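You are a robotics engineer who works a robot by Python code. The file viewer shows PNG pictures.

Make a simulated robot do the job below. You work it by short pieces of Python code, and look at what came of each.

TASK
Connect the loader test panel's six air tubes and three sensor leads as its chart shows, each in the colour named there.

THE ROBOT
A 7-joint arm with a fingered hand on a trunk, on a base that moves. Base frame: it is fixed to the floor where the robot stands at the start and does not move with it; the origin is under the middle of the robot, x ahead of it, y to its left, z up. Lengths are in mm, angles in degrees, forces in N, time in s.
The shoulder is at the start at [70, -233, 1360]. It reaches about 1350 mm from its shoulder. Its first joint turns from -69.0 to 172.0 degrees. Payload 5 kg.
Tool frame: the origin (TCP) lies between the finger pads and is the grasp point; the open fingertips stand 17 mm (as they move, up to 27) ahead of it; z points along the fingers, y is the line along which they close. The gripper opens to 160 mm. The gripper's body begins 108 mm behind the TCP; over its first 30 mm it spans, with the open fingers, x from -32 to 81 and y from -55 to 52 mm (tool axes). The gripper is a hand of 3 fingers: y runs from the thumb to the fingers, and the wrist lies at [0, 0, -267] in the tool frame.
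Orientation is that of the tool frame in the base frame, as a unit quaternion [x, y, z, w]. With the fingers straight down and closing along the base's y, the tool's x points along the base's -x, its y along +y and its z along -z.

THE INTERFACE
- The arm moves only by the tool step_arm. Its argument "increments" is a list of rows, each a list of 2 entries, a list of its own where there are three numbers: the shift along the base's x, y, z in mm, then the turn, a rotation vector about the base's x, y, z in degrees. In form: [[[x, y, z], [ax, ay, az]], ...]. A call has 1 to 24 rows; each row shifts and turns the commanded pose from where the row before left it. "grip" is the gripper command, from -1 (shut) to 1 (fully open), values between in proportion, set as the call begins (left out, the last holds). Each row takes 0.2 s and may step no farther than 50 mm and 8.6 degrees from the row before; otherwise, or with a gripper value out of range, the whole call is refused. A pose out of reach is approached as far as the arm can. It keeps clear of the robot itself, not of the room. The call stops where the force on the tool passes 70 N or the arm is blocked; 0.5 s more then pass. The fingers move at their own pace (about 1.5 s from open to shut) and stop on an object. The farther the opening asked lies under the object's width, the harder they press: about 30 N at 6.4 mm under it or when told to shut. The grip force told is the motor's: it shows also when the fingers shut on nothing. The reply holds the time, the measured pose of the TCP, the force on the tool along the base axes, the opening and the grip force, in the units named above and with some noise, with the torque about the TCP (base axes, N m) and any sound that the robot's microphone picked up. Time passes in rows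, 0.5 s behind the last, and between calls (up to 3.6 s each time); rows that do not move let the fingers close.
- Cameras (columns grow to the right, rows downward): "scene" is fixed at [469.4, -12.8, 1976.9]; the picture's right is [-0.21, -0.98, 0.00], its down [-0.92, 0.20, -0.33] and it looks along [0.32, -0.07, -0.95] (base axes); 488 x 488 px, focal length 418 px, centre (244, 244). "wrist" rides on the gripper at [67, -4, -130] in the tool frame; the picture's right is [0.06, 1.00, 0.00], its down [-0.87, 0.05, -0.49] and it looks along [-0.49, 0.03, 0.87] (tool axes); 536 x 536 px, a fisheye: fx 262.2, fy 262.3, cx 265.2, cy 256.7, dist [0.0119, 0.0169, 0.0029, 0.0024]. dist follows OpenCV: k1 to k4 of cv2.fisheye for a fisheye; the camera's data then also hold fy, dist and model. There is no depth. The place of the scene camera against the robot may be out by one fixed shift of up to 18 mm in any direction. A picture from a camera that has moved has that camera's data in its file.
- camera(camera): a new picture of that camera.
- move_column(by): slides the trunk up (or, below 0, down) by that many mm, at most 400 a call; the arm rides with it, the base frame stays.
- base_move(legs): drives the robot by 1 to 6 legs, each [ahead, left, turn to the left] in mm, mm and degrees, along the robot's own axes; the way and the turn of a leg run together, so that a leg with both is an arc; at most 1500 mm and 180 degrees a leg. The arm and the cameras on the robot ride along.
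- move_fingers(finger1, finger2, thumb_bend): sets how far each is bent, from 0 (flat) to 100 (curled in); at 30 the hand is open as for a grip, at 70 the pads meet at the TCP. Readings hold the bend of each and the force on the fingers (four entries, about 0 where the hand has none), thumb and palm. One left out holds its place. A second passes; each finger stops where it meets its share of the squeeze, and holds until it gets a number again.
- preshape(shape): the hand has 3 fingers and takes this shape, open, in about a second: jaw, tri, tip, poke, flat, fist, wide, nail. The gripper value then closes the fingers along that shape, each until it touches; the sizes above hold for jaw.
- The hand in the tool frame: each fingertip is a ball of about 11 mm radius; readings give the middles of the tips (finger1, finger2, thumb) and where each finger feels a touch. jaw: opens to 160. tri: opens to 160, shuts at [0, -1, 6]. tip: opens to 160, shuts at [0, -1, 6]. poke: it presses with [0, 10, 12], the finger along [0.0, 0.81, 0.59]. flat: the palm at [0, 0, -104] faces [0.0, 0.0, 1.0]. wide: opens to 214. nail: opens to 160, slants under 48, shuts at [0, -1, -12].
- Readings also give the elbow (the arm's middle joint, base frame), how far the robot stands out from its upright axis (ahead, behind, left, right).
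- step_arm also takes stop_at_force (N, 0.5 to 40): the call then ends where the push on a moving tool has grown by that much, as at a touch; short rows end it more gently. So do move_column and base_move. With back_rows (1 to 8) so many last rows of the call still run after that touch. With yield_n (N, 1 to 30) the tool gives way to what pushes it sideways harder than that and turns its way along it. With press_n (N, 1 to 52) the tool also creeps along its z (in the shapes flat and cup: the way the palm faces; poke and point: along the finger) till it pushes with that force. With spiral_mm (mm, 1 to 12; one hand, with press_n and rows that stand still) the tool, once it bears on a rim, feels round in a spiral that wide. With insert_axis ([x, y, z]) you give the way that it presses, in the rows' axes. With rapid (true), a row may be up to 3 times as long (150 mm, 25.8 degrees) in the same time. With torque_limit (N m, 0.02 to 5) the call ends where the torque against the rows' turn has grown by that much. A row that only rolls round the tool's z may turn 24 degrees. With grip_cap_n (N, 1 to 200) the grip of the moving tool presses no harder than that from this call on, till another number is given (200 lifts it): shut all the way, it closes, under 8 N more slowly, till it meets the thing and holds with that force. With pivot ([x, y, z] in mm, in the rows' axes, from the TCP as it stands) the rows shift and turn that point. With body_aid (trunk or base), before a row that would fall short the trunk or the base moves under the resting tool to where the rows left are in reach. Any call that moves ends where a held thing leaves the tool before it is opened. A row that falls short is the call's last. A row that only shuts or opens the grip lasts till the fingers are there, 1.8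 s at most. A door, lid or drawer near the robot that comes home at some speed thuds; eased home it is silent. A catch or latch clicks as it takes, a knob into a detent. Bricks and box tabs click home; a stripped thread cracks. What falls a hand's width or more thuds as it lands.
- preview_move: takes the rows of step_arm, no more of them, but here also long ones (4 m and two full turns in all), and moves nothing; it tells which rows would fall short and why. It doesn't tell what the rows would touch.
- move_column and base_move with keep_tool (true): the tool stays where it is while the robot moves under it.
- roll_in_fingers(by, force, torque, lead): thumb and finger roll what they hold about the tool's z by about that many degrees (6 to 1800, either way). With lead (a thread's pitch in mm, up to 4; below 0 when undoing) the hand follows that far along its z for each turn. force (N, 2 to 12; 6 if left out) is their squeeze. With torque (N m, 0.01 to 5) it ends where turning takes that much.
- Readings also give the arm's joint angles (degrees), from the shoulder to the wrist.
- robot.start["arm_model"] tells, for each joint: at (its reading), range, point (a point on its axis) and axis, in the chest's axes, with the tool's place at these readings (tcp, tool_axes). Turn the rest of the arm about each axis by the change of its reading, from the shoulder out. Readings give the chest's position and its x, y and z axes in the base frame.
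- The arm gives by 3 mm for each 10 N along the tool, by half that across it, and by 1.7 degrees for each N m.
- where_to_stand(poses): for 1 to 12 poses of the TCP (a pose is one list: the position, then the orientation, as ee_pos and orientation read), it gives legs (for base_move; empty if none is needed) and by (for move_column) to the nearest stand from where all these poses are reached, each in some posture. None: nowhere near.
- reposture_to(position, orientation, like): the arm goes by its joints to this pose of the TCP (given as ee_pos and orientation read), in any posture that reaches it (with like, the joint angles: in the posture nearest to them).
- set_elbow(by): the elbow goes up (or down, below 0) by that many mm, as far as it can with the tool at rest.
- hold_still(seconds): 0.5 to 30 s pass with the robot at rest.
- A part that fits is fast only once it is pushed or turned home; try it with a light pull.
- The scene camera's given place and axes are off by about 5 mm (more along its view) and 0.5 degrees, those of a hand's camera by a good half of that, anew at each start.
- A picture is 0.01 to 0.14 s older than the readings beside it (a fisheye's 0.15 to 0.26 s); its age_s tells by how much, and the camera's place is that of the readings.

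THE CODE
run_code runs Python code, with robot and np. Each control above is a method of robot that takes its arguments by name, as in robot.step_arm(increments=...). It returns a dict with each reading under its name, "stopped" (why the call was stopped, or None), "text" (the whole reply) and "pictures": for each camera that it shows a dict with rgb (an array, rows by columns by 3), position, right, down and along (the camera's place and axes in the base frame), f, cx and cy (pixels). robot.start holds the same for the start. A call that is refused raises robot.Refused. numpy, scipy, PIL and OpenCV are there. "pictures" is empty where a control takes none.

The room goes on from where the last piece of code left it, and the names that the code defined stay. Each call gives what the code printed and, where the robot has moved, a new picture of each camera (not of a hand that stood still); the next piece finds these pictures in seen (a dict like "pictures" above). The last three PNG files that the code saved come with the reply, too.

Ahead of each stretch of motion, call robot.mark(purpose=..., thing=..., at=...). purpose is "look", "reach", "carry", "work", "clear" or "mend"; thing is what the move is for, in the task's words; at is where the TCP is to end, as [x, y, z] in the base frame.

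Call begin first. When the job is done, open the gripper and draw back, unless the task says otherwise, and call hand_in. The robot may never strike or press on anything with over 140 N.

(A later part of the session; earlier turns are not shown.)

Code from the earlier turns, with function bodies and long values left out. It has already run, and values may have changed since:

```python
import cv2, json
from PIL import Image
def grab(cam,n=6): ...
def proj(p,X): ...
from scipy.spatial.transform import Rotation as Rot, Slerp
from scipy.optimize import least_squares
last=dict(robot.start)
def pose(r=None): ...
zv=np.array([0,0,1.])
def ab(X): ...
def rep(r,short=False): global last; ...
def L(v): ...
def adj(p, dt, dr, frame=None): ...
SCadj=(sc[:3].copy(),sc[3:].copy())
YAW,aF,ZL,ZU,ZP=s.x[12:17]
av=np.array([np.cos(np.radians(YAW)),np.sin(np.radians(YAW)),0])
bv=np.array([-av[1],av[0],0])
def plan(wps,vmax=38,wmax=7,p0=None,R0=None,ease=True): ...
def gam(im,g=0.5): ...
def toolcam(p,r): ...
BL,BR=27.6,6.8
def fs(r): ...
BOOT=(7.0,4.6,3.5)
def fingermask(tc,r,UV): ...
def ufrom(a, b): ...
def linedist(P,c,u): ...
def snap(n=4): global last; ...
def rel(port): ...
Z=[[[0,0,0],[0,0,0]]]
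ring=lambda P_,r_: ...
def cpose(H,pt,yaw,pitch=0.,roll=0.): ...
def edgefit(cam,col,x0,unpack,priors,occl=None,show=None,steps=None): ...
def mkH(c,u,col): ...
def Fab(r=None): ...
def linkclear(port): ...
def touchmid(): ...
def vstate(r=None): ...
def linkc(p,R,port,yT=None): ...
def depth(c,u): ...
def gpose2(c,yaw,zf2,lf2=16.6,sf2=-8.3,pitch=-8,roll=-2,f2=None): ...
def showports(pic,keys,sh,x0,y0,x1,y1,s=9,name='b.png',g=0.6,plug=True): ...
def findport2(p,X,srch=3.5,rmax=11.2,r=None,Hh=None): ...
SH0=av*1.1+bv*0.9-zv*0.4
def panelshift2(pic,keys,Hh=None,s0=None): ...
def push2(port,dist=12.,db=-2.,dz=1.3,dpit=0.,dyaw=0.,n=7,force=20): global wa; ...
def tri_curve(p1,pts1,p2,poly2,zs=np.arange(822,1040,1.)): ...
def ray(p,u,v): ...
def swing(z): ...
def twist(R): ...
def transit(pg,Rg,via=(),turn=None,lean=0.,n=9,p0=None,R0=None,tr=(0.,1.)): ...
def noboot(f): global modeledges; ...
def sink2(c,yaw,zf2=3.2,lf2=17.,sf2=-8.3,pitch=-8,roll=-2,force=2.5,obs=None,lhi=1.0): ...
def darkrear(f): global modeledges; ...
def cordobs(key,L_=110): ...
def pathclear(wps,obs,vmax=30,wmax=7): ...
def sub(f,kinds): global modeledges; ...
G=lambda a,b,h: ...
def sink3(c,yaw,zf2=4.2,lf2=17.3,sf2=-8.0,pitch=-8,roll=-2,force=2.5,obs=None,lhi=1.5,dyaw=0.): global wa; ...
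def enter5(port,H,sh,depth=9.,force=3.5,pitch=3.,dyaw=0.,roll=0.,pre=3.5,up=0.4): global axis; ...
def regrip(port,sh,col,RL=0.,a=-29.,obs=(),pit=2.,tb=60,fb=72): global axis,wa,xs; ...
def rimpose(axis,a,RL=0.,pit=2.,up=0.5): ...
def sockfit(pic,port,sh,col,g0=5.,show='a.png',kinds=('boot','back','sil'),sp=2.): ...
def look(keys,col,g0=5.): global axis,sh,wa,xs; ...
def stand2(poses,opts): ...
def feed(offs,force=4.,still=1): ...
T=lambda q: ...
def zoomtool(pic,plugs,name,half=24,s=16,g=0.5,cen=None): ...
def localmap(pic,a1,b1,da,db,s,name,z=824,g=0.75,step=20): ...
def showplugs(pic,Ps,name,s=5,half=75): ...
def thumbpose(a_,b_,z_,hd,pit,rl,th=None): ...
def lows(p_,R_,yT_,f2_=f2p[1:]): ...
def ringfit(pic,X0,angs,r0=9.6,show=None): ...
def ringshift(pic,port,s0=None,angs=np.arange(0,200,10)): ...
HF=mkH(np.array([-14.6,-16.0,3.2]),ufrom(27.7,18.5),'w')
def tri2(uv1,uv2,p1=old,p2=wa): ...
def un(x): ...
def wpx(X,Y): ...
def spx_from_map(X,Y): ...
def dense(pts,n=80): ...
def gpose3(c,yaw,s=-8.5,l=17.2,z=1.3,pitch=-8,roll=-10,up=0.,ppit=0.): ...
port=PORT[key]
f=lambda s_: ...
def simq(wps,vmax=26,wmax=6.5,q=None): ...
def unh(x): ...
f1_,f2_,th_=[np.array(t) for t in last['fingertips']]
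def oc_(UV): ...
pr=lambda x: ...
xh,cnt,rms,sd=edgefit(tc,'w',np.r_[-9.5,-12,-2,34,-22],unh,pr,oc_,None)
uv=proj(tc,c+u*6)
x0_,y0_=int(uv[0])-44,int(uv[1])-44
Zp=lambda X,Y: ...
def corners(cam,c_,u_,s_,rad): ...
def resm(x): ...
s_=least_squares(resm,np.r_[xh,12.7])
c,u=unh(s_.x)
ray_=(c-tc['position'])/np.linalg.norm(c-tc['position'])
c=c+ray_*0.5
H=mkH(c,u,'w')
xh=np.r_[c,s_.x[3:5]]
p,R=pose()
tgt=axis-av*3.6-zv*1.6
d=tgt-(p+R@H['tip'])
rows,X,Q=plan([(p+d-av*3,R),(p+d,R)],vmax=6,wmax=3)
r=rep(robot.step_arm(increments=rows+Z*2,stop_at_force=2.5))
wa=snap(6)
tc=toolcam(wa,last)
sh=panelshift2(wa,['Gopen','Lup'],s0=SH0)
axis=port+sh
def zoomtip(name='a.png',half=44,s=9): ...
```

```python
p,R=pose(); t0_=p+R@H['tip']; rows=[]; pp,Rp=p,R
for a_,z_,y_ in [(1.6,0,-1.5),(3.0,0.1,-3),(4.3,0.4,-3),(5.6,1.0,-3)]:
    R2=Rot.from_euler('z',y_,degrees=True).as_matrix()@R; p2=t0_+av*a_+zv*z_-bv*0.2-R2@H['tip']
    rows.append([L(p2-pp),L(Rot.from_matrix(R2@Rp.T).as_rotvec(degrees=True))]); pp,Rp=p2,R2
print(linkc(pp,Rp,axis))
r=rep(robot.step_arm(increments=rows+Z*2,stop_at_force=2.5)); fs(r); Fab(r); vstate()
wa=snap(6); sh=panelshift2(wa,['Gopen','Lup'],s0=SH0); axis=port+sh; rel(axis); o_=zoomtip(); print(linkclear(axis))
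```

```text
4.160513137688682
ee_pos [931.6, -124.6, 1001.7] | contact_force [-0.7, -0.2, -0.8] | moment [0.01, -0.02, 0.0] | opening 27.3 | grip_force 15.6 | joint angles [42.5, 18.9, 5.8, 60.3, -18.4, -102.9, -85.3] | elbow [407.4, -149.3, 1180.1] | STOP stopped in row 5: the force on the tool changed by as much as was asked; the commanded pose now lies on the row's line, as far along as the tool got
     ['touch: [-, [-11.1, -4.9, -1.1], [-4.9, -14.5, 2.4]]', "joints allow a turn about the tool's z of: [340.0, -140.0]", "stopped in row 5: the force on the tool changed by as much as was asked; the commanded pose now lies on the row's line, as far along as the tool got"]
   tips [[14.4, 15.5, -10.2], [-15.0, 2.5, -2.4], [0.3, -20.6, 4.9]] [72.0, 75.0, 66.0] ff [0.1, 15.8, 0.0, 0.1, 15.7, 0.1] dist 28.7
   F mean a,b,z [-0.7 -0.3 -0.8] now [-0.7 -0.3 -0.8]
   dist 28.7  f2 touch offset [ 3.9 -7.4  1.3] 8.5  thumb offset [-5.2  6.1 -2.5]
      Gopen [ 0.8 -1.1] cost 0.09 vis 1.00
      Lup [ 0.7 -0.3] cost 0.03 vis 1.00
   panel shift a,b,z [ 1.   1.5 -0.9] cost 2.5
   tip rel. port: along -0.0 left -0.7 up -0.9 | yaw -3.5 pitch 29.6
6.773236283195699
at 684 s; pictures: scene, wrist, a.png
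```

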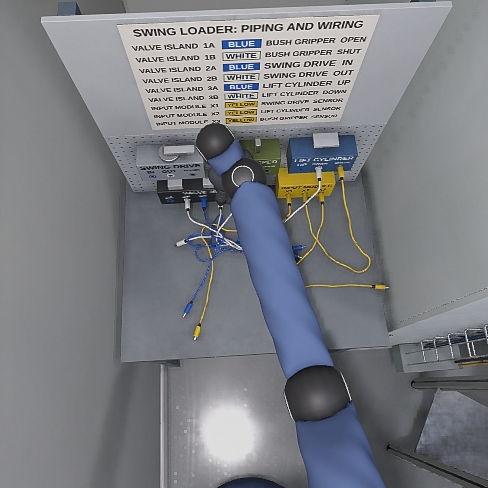

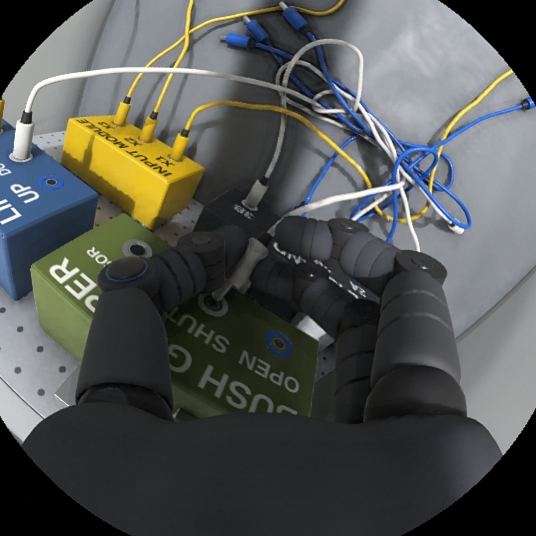

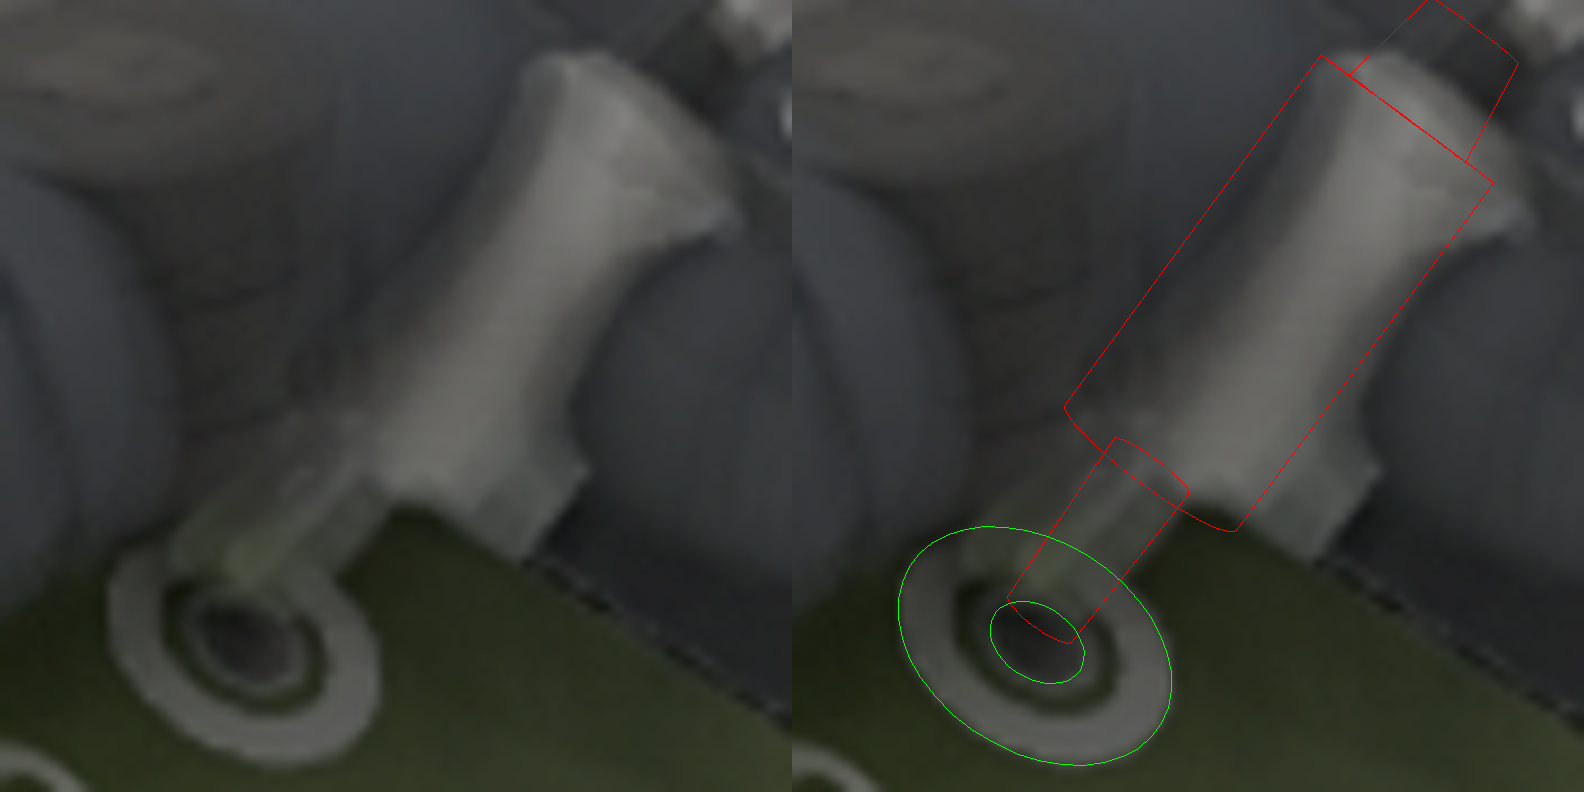

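```python
wa=snap(6); sh=panelshift2(wa,['Gopen','Lup'],s0=SH0); axis=port+sh; rel(axis); o_=zoomtip(); print(linkclear(axis))
r=rep(robot.hold_still(seconds=0.5)); fs(r); Fab(r); vstate()
Image.fromarray(gam(wa['rgb'],0.6)[170:370,130:330]).resize((1000,1000),Image.LANCZOS).save('b.png')
```

```text
Gopen [ 0.6 -0.9] cost 0.12 vis 1.00
      Lup [ 0.8 -0.3] cost 0.03 vis 1.00
   panel shift a,b,z [ 1.1  1.5 -0.9] cost 1.5
   tip rel. port: along -0.0 left -0.7 up -0.9 | yaw -3.5 pitch 29.6
6.802733801188703
ee_pos [931.4, -124.5, 1001.8] | contact_force [-0.9, -0.1, -0.6] | moment [0.0, -0.01, -0.01] | opening 25.4 | grip_force 17.1 | joint angles [42.5, 18.9, 5.8, 60.3, -18.5, -102.9, -85.4] | elbow [407.4, -149.3, 1180.1]  
     ['mean force: [-0.04, 0.12, -0.33]', 'touch: [-, [-10.9, -2.4, -0.1], [-3.9, -14.1, 1.6]]']
   tips [[14.4, 15.5, -10.2], [-14.8, 3.9, -2.4], [0.2, -19.8, 3.8]] [72.0, 74.0, 66.0] ff [0.0, 17.2, 0.1, 0.0, 17.3, 0.0] dist 28.7
   F mean a,b,z [-0.1  0.1 -0.3] now [-0.9 -0.2 -0.6]
   dist 28.7  f2 touch offset [ 3.9 -6.3  2.3] 7.8  thumb offset [-4.1  5.7 -2.2]
at 685 s; pictures: scene, wrist, a.png, b.png
```

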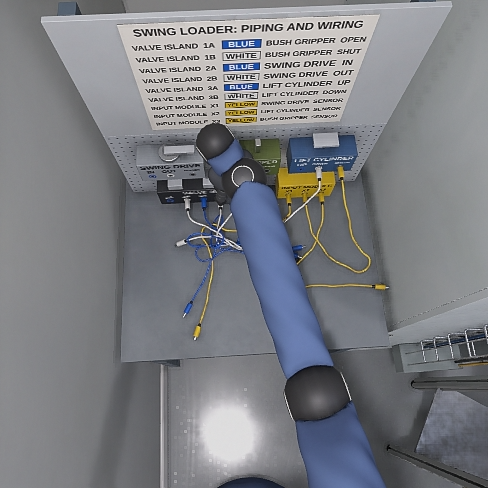

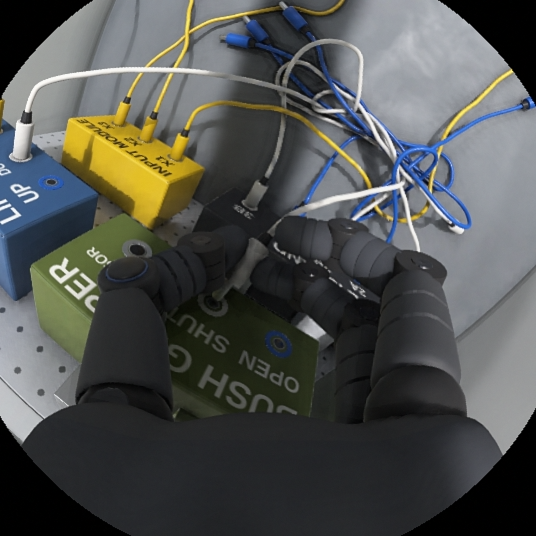

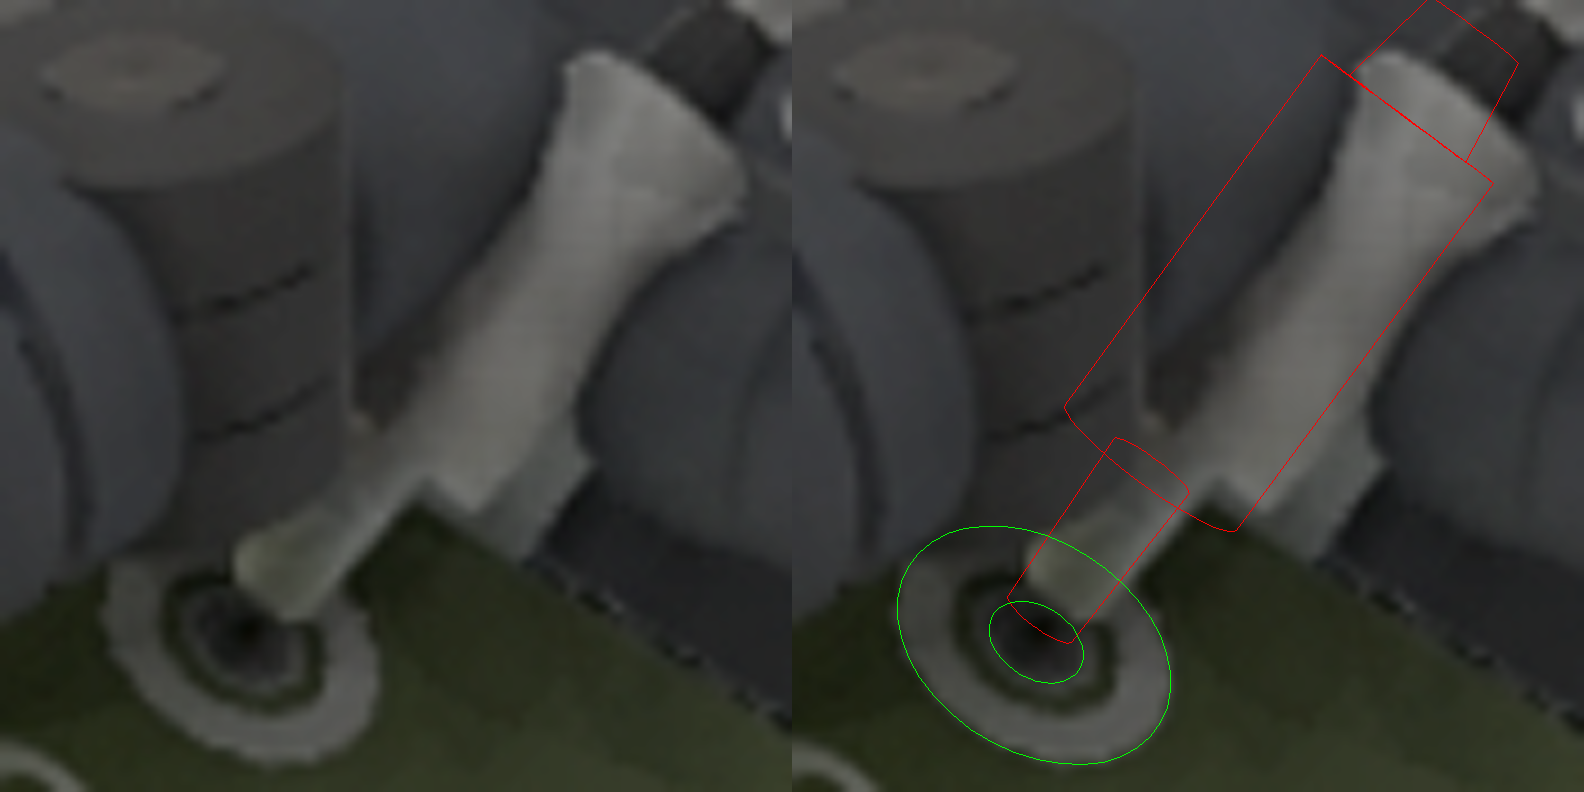

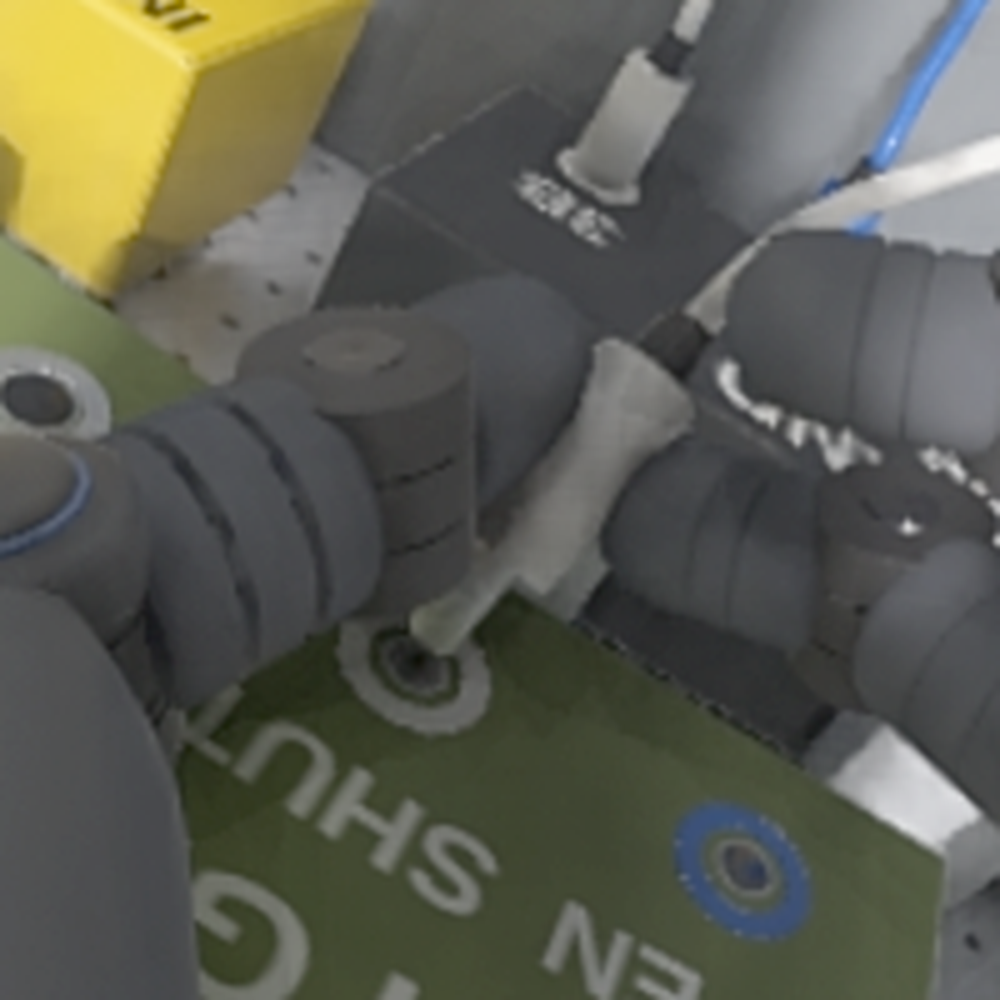

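```python
wa=snap(8); tc=toolcam(wa,last); sh=panelshift2(wa,['Gopen','Lup'],s0=SH0); axis=port+sh
f1_,f2_,th_=[np.array(t) for t in last['fingertips']]
Zp=lambda X,Y:np.array([o_[0]+(X+.5)/9-.5,o_[1]+(Y+.5)/9-.5])
def resm(x):
    c_,u_=unh(x)
    return np.r_[(corners(tc,c_,u_,-BL/2,BR)-[Zp(580,55),Zp(745,205)]).ravel()/0.8,(corners(tc,c_,u_,BL/2,BR)[1]-Zp(472,528)).ravel()/0.6,
       (corners(tc,c_,u_,BL/2+13.24,2.55)-[Zp(235,562),Zp(295,618)]).ravel()/0.6,
       (linedist(th_,c_,u_)-15.0)/0.6,(linedist(f2_,c_,u_)-15.0)/0.6,(u_@((c_-u_*BL/2-tc['position'])/np.linalg.norm(c_-u_*BL/2-tc['position']))+0.08)/0.06,(linedist(touchmid(),c_,u_)-1.0)/1.2]
s_=least_squares(resm,xh); print(s_.x,s_.fun.round(1),np.sqrt(np.diag(np.linalg.inv(s_.jac.T@s_.jac))))
c,u=unh(s_.x); print('dT %.1f d2 %.1f sT %.1f s2 %.1f'%(linedist(th_,c,u),linedist(f2_,c,u),(th_-c)@u-BL/2,(f2_-c)@u-BL/2),'dM',linedist(touchmid(),c,u))
H=mkH(c,u,'w'); H['tip']=c+u*(BL/2+13.3); xh=s_.x; rel(axis); o_=zoomtip()
p,R=pose(); o,d=ray(wa,*proj(tc,H['tip'])); 
for t_ in (-3,0,3): 
    X_=p+R@H['tip']+d*t_-axis; print(t_,np.round([X_@av,X_@bv,X_[2]],1))
```

```text
Gopen [ 0.6 -1.1] cost 0.13 vis 1.00
      Lup [ 0.6 -0.4] cost 0.03 vis 1.00
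   panel shift a,b,z [ 1.1  1.4 -1. ] cost 1.7
[ -9.6  -10.09  -1.35  40.54 -19.61] [ 1.1  0.8  0.2 -0.8 -0.6 -2.1 -0.1  1.5 -0.4  0.5 -0.9 -1.2  1.6  0. ] [0.58 0.22 0.88 0.94 2.23]
dT 14.5 d2 14.3 sT -16.6 s2 -18.3 dM 1.0198722871308559
   tip rel. port: along 0.7 left -0.6 up -5.2 | yaw -8.4 pitch 27.6
-3 [-1.4 -0.6 -3. ]
0 [ 0.7 -0.6 -5.2]
3 [ 2.8 -0.6 -7.4]
at 685 s; pictures: a.png
```

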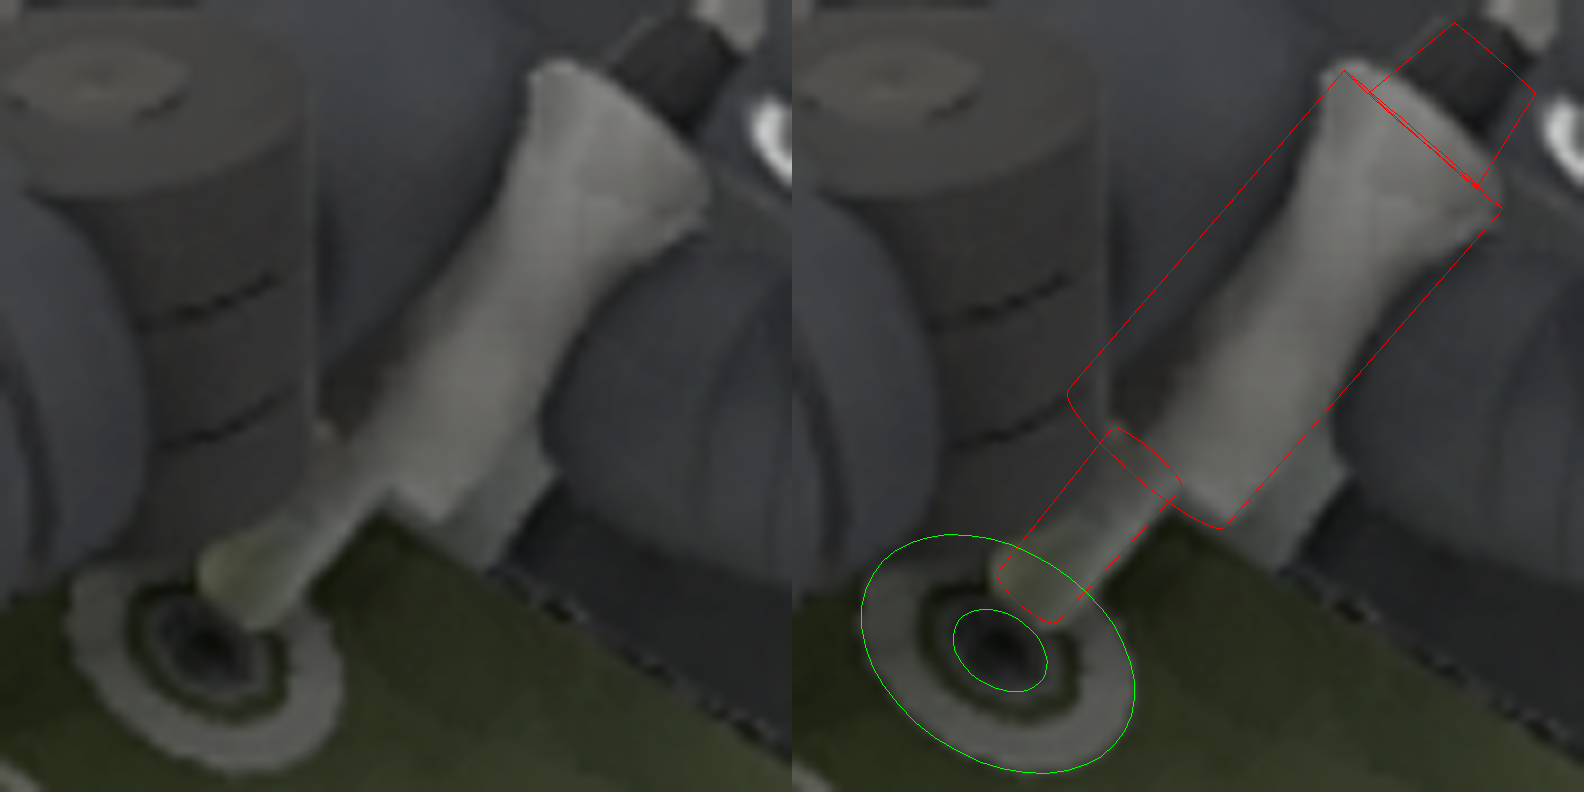

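```python
Lc=np.array([-9.6,-10.1,-1.8]); 
def tipfix(depth_tilt):
    # same picture of the tip, with the plug pivoted about the pinch to the given tilt
    tc=toolcam(wa,last); uv=proj(tc,H['tip']); o,d=ray(tc,*uv); pin=H['c']-H['u']*3.6
    ts=np.linspace(130,175,900); P_=o+ts[:,None]*d; U_=(P_-pin)/np.linalg.norm(P_-pin,axis=1)[:,None]
    i=np.abs(np.degrees(np.arcsin(U_[:,2]))-depth_tilt).argmin(); u_=U_[i]; h=mkH(P_[i]-u_*(BL/2+13.3),u_,'w'); h['tip']=P_[i]; return h
H=tipfix(-26.5); rel(axis)
r=feed([(0.0,0.4,1.3,0),(0.9,0.6,2.2,0),(2.2,0.6,2.7,0),(3.5,0.6,3.3,0),(4.6,0.6,4.2,0)],force=3.5,still=2)
r=rep(robot.hold_still(seconds=0.5)); Fab(r)
wa=snap(6); sh=panelshift2(wa,['Gopen','Lup'],s0=SH0); axis=port+sh; rel(axis); o_=zoomtip(); print(linkclear(axis))
```

```text
tip rel. port: along -2.0 left -0.5 up -2.4 | yaw -9.3 pitch 34.8
   hand clear {'f1': 41.5, 'f2': 8.9, 'th': -6.8, 'body': 8.2}
   link 1.4
ee_pos [931.2, -125.0, 1003.6] | contact_force [-4.7, 2.2, -1.6] | moment [-0.05, -0.19, -0.11] | opening 34.2 | grip_force 5.6 | joint angles [42.6, 18.9, 5.6, 60.3, -18.4, -102.9, -85.1] | elbow [407.1, -148.8, 1177.8] | STOP stopped in row 5: the force on the tool changed by as much as was asked; the commanded pose now lies on the row's line, as far along as the tool got
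     ['touch: [-, [-10.0, -9.4, 2.2], [-12.2, -66.0, -50.0]]', "joints allow a turn about the tool's z of: [340.0, -140.0]", "stopped in row 5: the force on the tool changed by as much as was asked; the commanded pose now lies on the row's line, as far along as the tool got"]
   tips [[14.4, 15.5, -10.2], [-14.6, -2.9, -4.2], [-0.5, -27.5, 5.8]] [72.0, 77.0, 63.0] ff [0.1, 4.3, 0.0, 0.1, 6.7, 0.0] dist 30.1
   F mean a,b,z [-5.   1.5 -1.6] now [-5.   1.5 -1.6]
   dist 30.1  f2 touch offset [ 4.6 -6.5  6.4] 10.2  thumb offset [-11.7 -38.5 -55.8]
ee_pos [932.6, -124.6, 1005.1] | contact_force [-2.5, 0.8, 0.0] | moment [0.01, -0.16, -0.15] | opening 30.9 | grip_force 10.1 | joint angles [42.6, 18.9, 5.6, 60.3, -18.4, -102.8, -85.1] | elbow [407.1, -148.8, 1177.8]  
     ['mean force: [-3.47, 1.12, -0.6]', 'touch: [-, [-10.2, -8.9, -2.2], [-3.8, -19.6, -0.3]]']
   F mean a,b,z [-3.6  0.6 -0.6] now [-2.6  0.4  0. ]
      Gopen [-0.3  0.5] cost 0.15 vis 1.00
      Lup [2.3 1.2] cost 0.03 vis 1.00
   panel shift a,b,z [ 2.5  1.1 -0.8] cost 2.6
   tip rel. port: along -1.0 left -0.1 up 0.3 | yaw -9.4 pitch 35.0
4.602478650137567
at 688 s; pictures: scene, wrist, a.png
```

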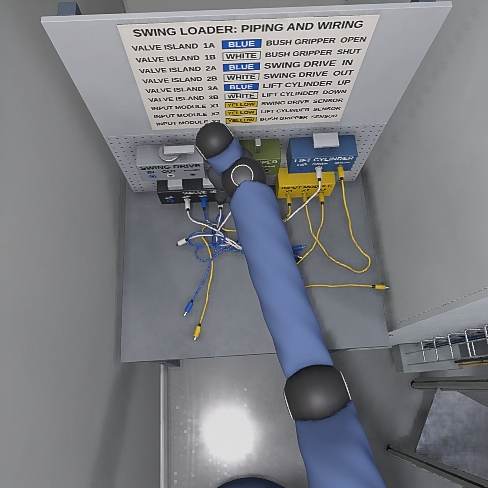

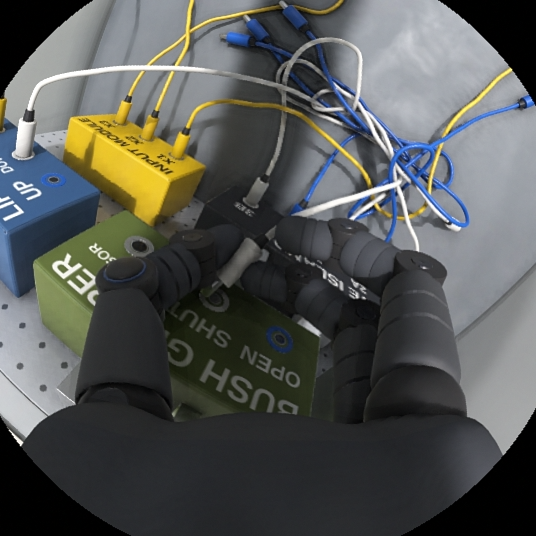

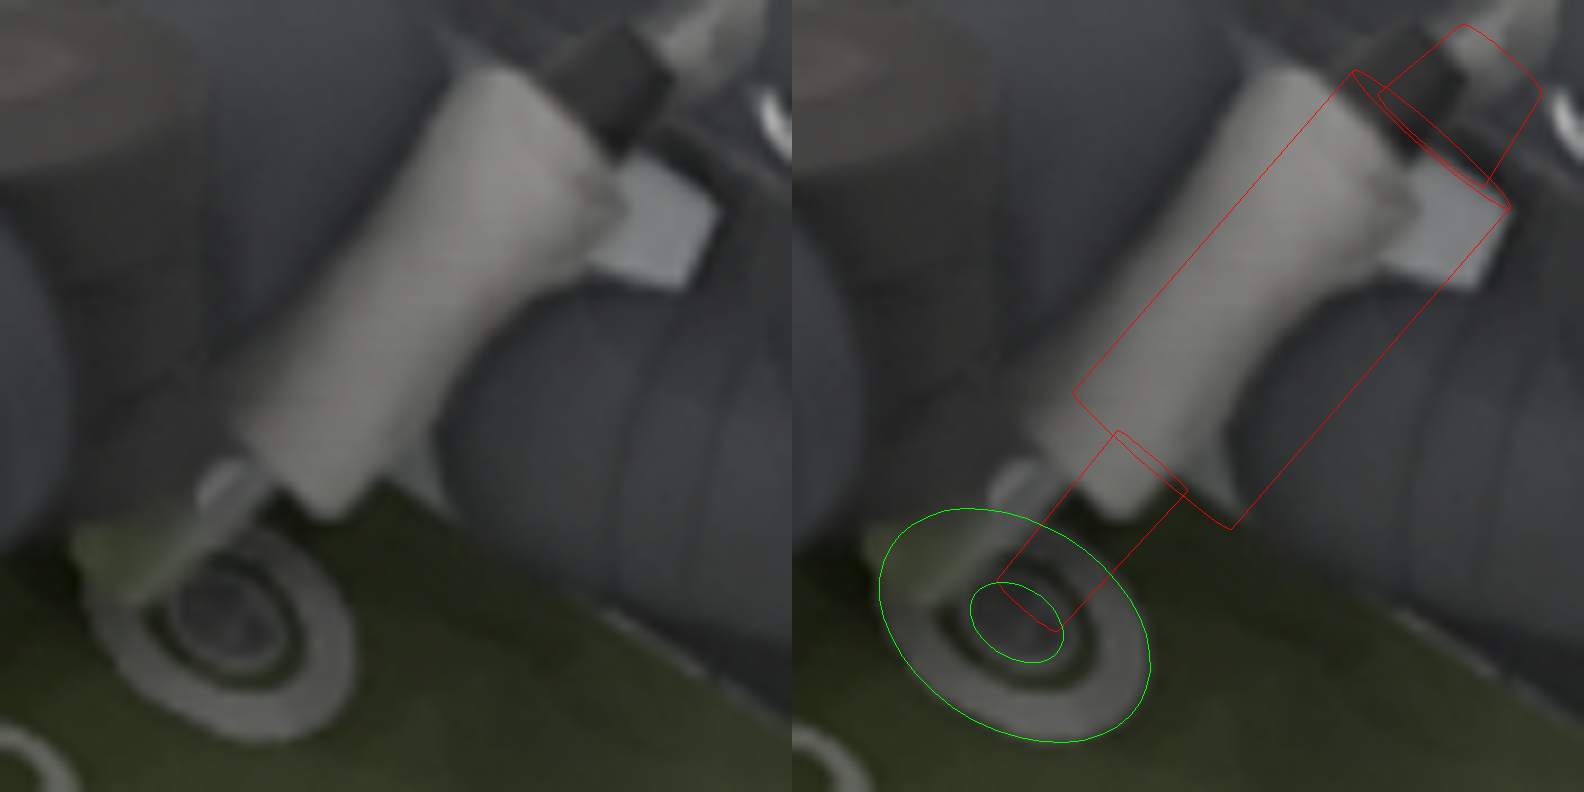

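```python
p,R=pose(); w_=p+R@np.array([-12.2,-66,-50])-axis; print('knuckle',w_@av,w_@bv,w_[2])
Zp=lambda X,Y:np.array([o_[0]+(X+.5)/9-.5,o_[1]+(Y+.5)/9-.5])
for q in [(400,485),(600,612),(780,728)]:
    o,d=ray(wa,*Zp(*q)); X_=o+d*((axis-o)@av)/(d@av); print(np.round(ab(X_),1),X_[2].round(1),(X_-axis)[2].round(1))
robot.mark(purpose='mend',thing='white plug for BUSH GRIPPER SHUT',at=L(p-av*6-zv*20))
r=feed([(-3,0,-0.5,0),(-6,0.5,-3,0),(-8,2,-10,0),(-8,4,-18,0),(-8,5,-22,0)],force=8,still=4)
wa=snap(6); sh=panelshift2(wa,['Gopen','Lup'],s0=SH0); axis=port+sh; rel(axis); o_=zoomtip(); print(linkclear(axis))
```

```text
knuckle 0.07715950164228136 -33.07258364391654 45.54816813290154
[976.7  11.5] 1001.1 -21.9
[976.7  28.8] 1000.9 -22.1
[976.7  44.8] 1001.0 -21.9
   hand clear {'f1': 52.4, 'f2': 18.0, 'th': 2.2, 'body': 3.9}
   link 10.1
ee_pos [925.3, -118.8, 982.6] | contact_force [0.0, -0.1, 0.5] | moment [0.05, -0.03, 0.0] | opening 27.6 | grip_force 17.2 | joint angles [41.5, 18.6, 5.3, 59.9, -18.4, -101.6, -84.6] | elbow [399.9, -152.2, 1170.0]  
     ['mean force: [0.05, 0.13, -0.46]', 'touch: [-, [-10.3, -6.3, -4.2], [-2.9, -17.3, 1.2]]', "joints allow a turn about the tool's z of: [350.0, -150.0]"]
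   tips [[14.4, 15.5, -10.2], [-15.0, -1.1, -5.9], [-0.2, -21.2, 4.8]] [72.0, 76.0, 66.0] ff [0.1, 17.0, 0.1, 0.0, 17.0, 0.0] dist 27.2
   F mean a,b,z [ 0.   0.1 -0.5] now [ 0.  -0.1  0.5]
   dist 27.2  f2 touch offset [ 4.7 -5.2  1.7] 7.2  thumb offset [-2.7  3.9 -3.6]
      Gopen [ 0.  -0.8] cost 0.15 vis 1.00
      Lup [ 1.  -0.6] cost 0.03 vis 1.00
   panel shift a,b,z [ 1.6  1.1 -1.5] cost 1.0
   tip rel. port: along -8.0 left 4.0 up -22.2 | yaw -9.3 pitch 34.9
12.672172589117777
at 690 s; pictures: scene, wrist, a.png
```

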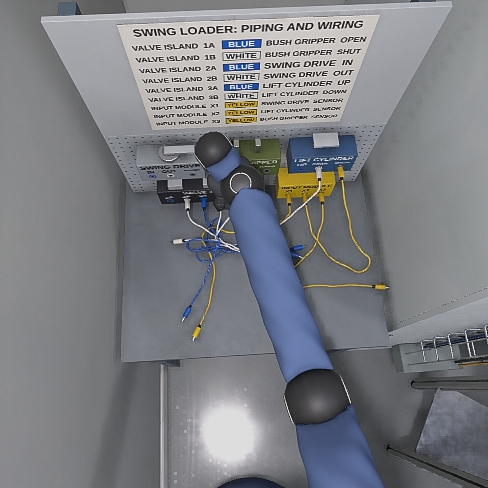

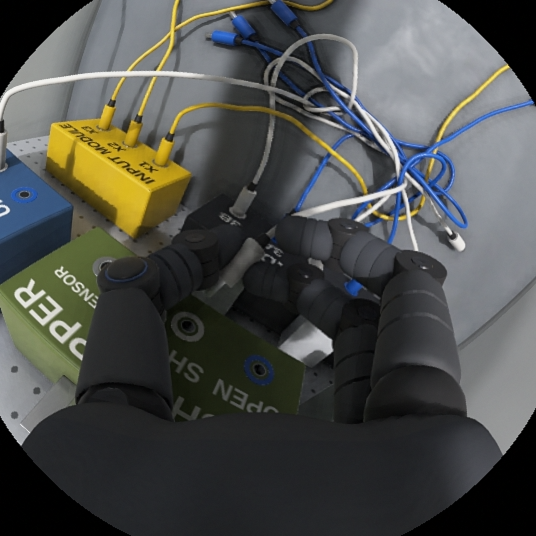

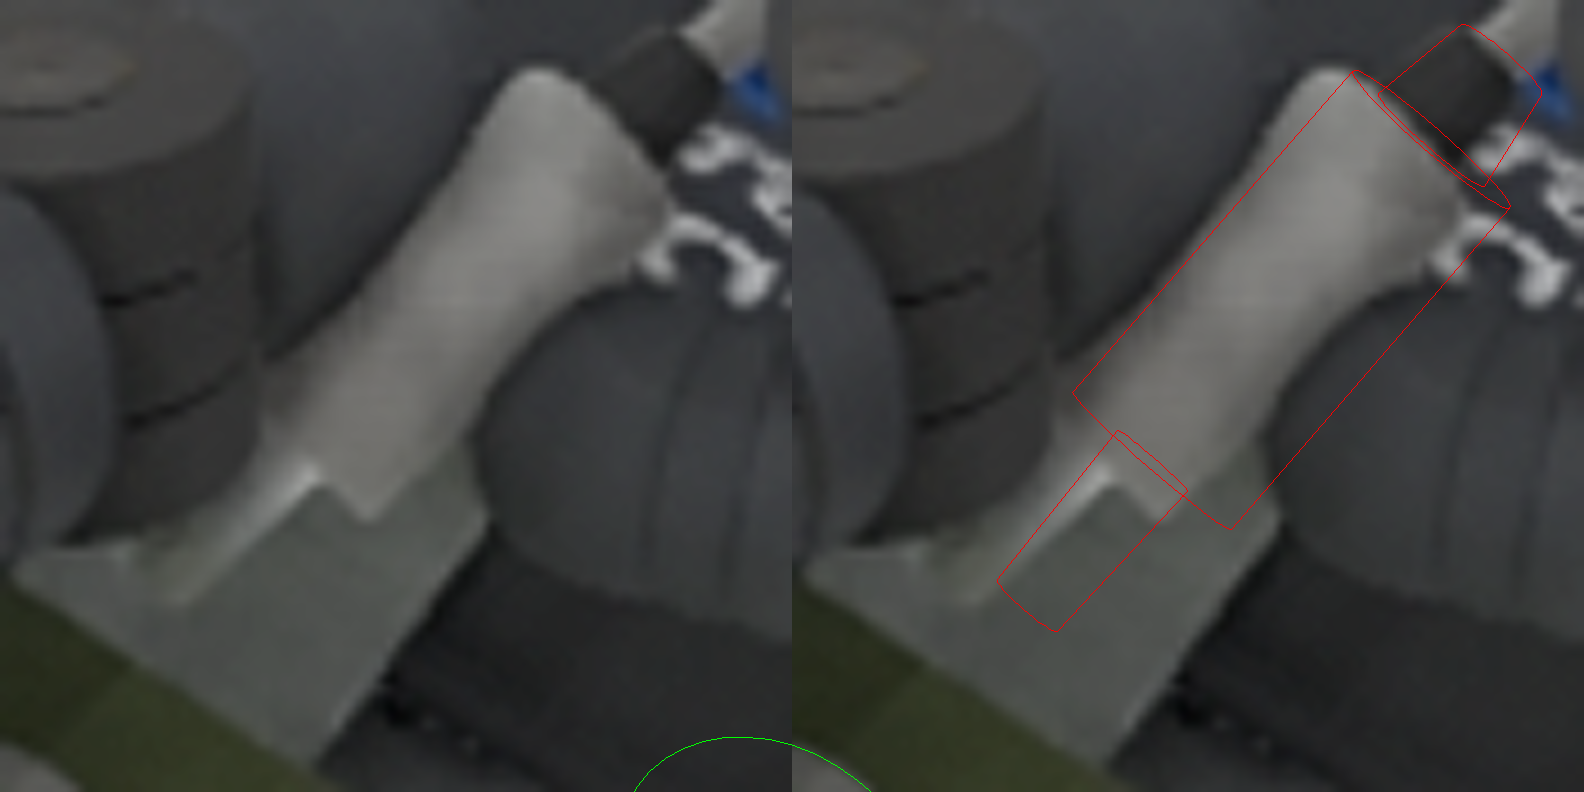

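```python
wa=snap(8); sc=adj(grab('scene',8),*SCadj)
Image.fromarray(cv2.resize(gam(wa['rgb'],1.0)[10:260,240:490],None,fx=5.5,fy=5.5,interpolation=cv2.INTER_CUBIC)).save('a.png')
Image.fromarray(cv2.resize(gam(sc['rgb'],0.9)[190:290,160:260],None,fx=11,fy=11,interpolation=cv2.INTER_CUBIC)).save('b.png')
localmap(wa,980,260,330,440,3,'c.png',z=835,g=1.0)
```

```text
at 690 s; pictures: a.png, b.png, c.png
```

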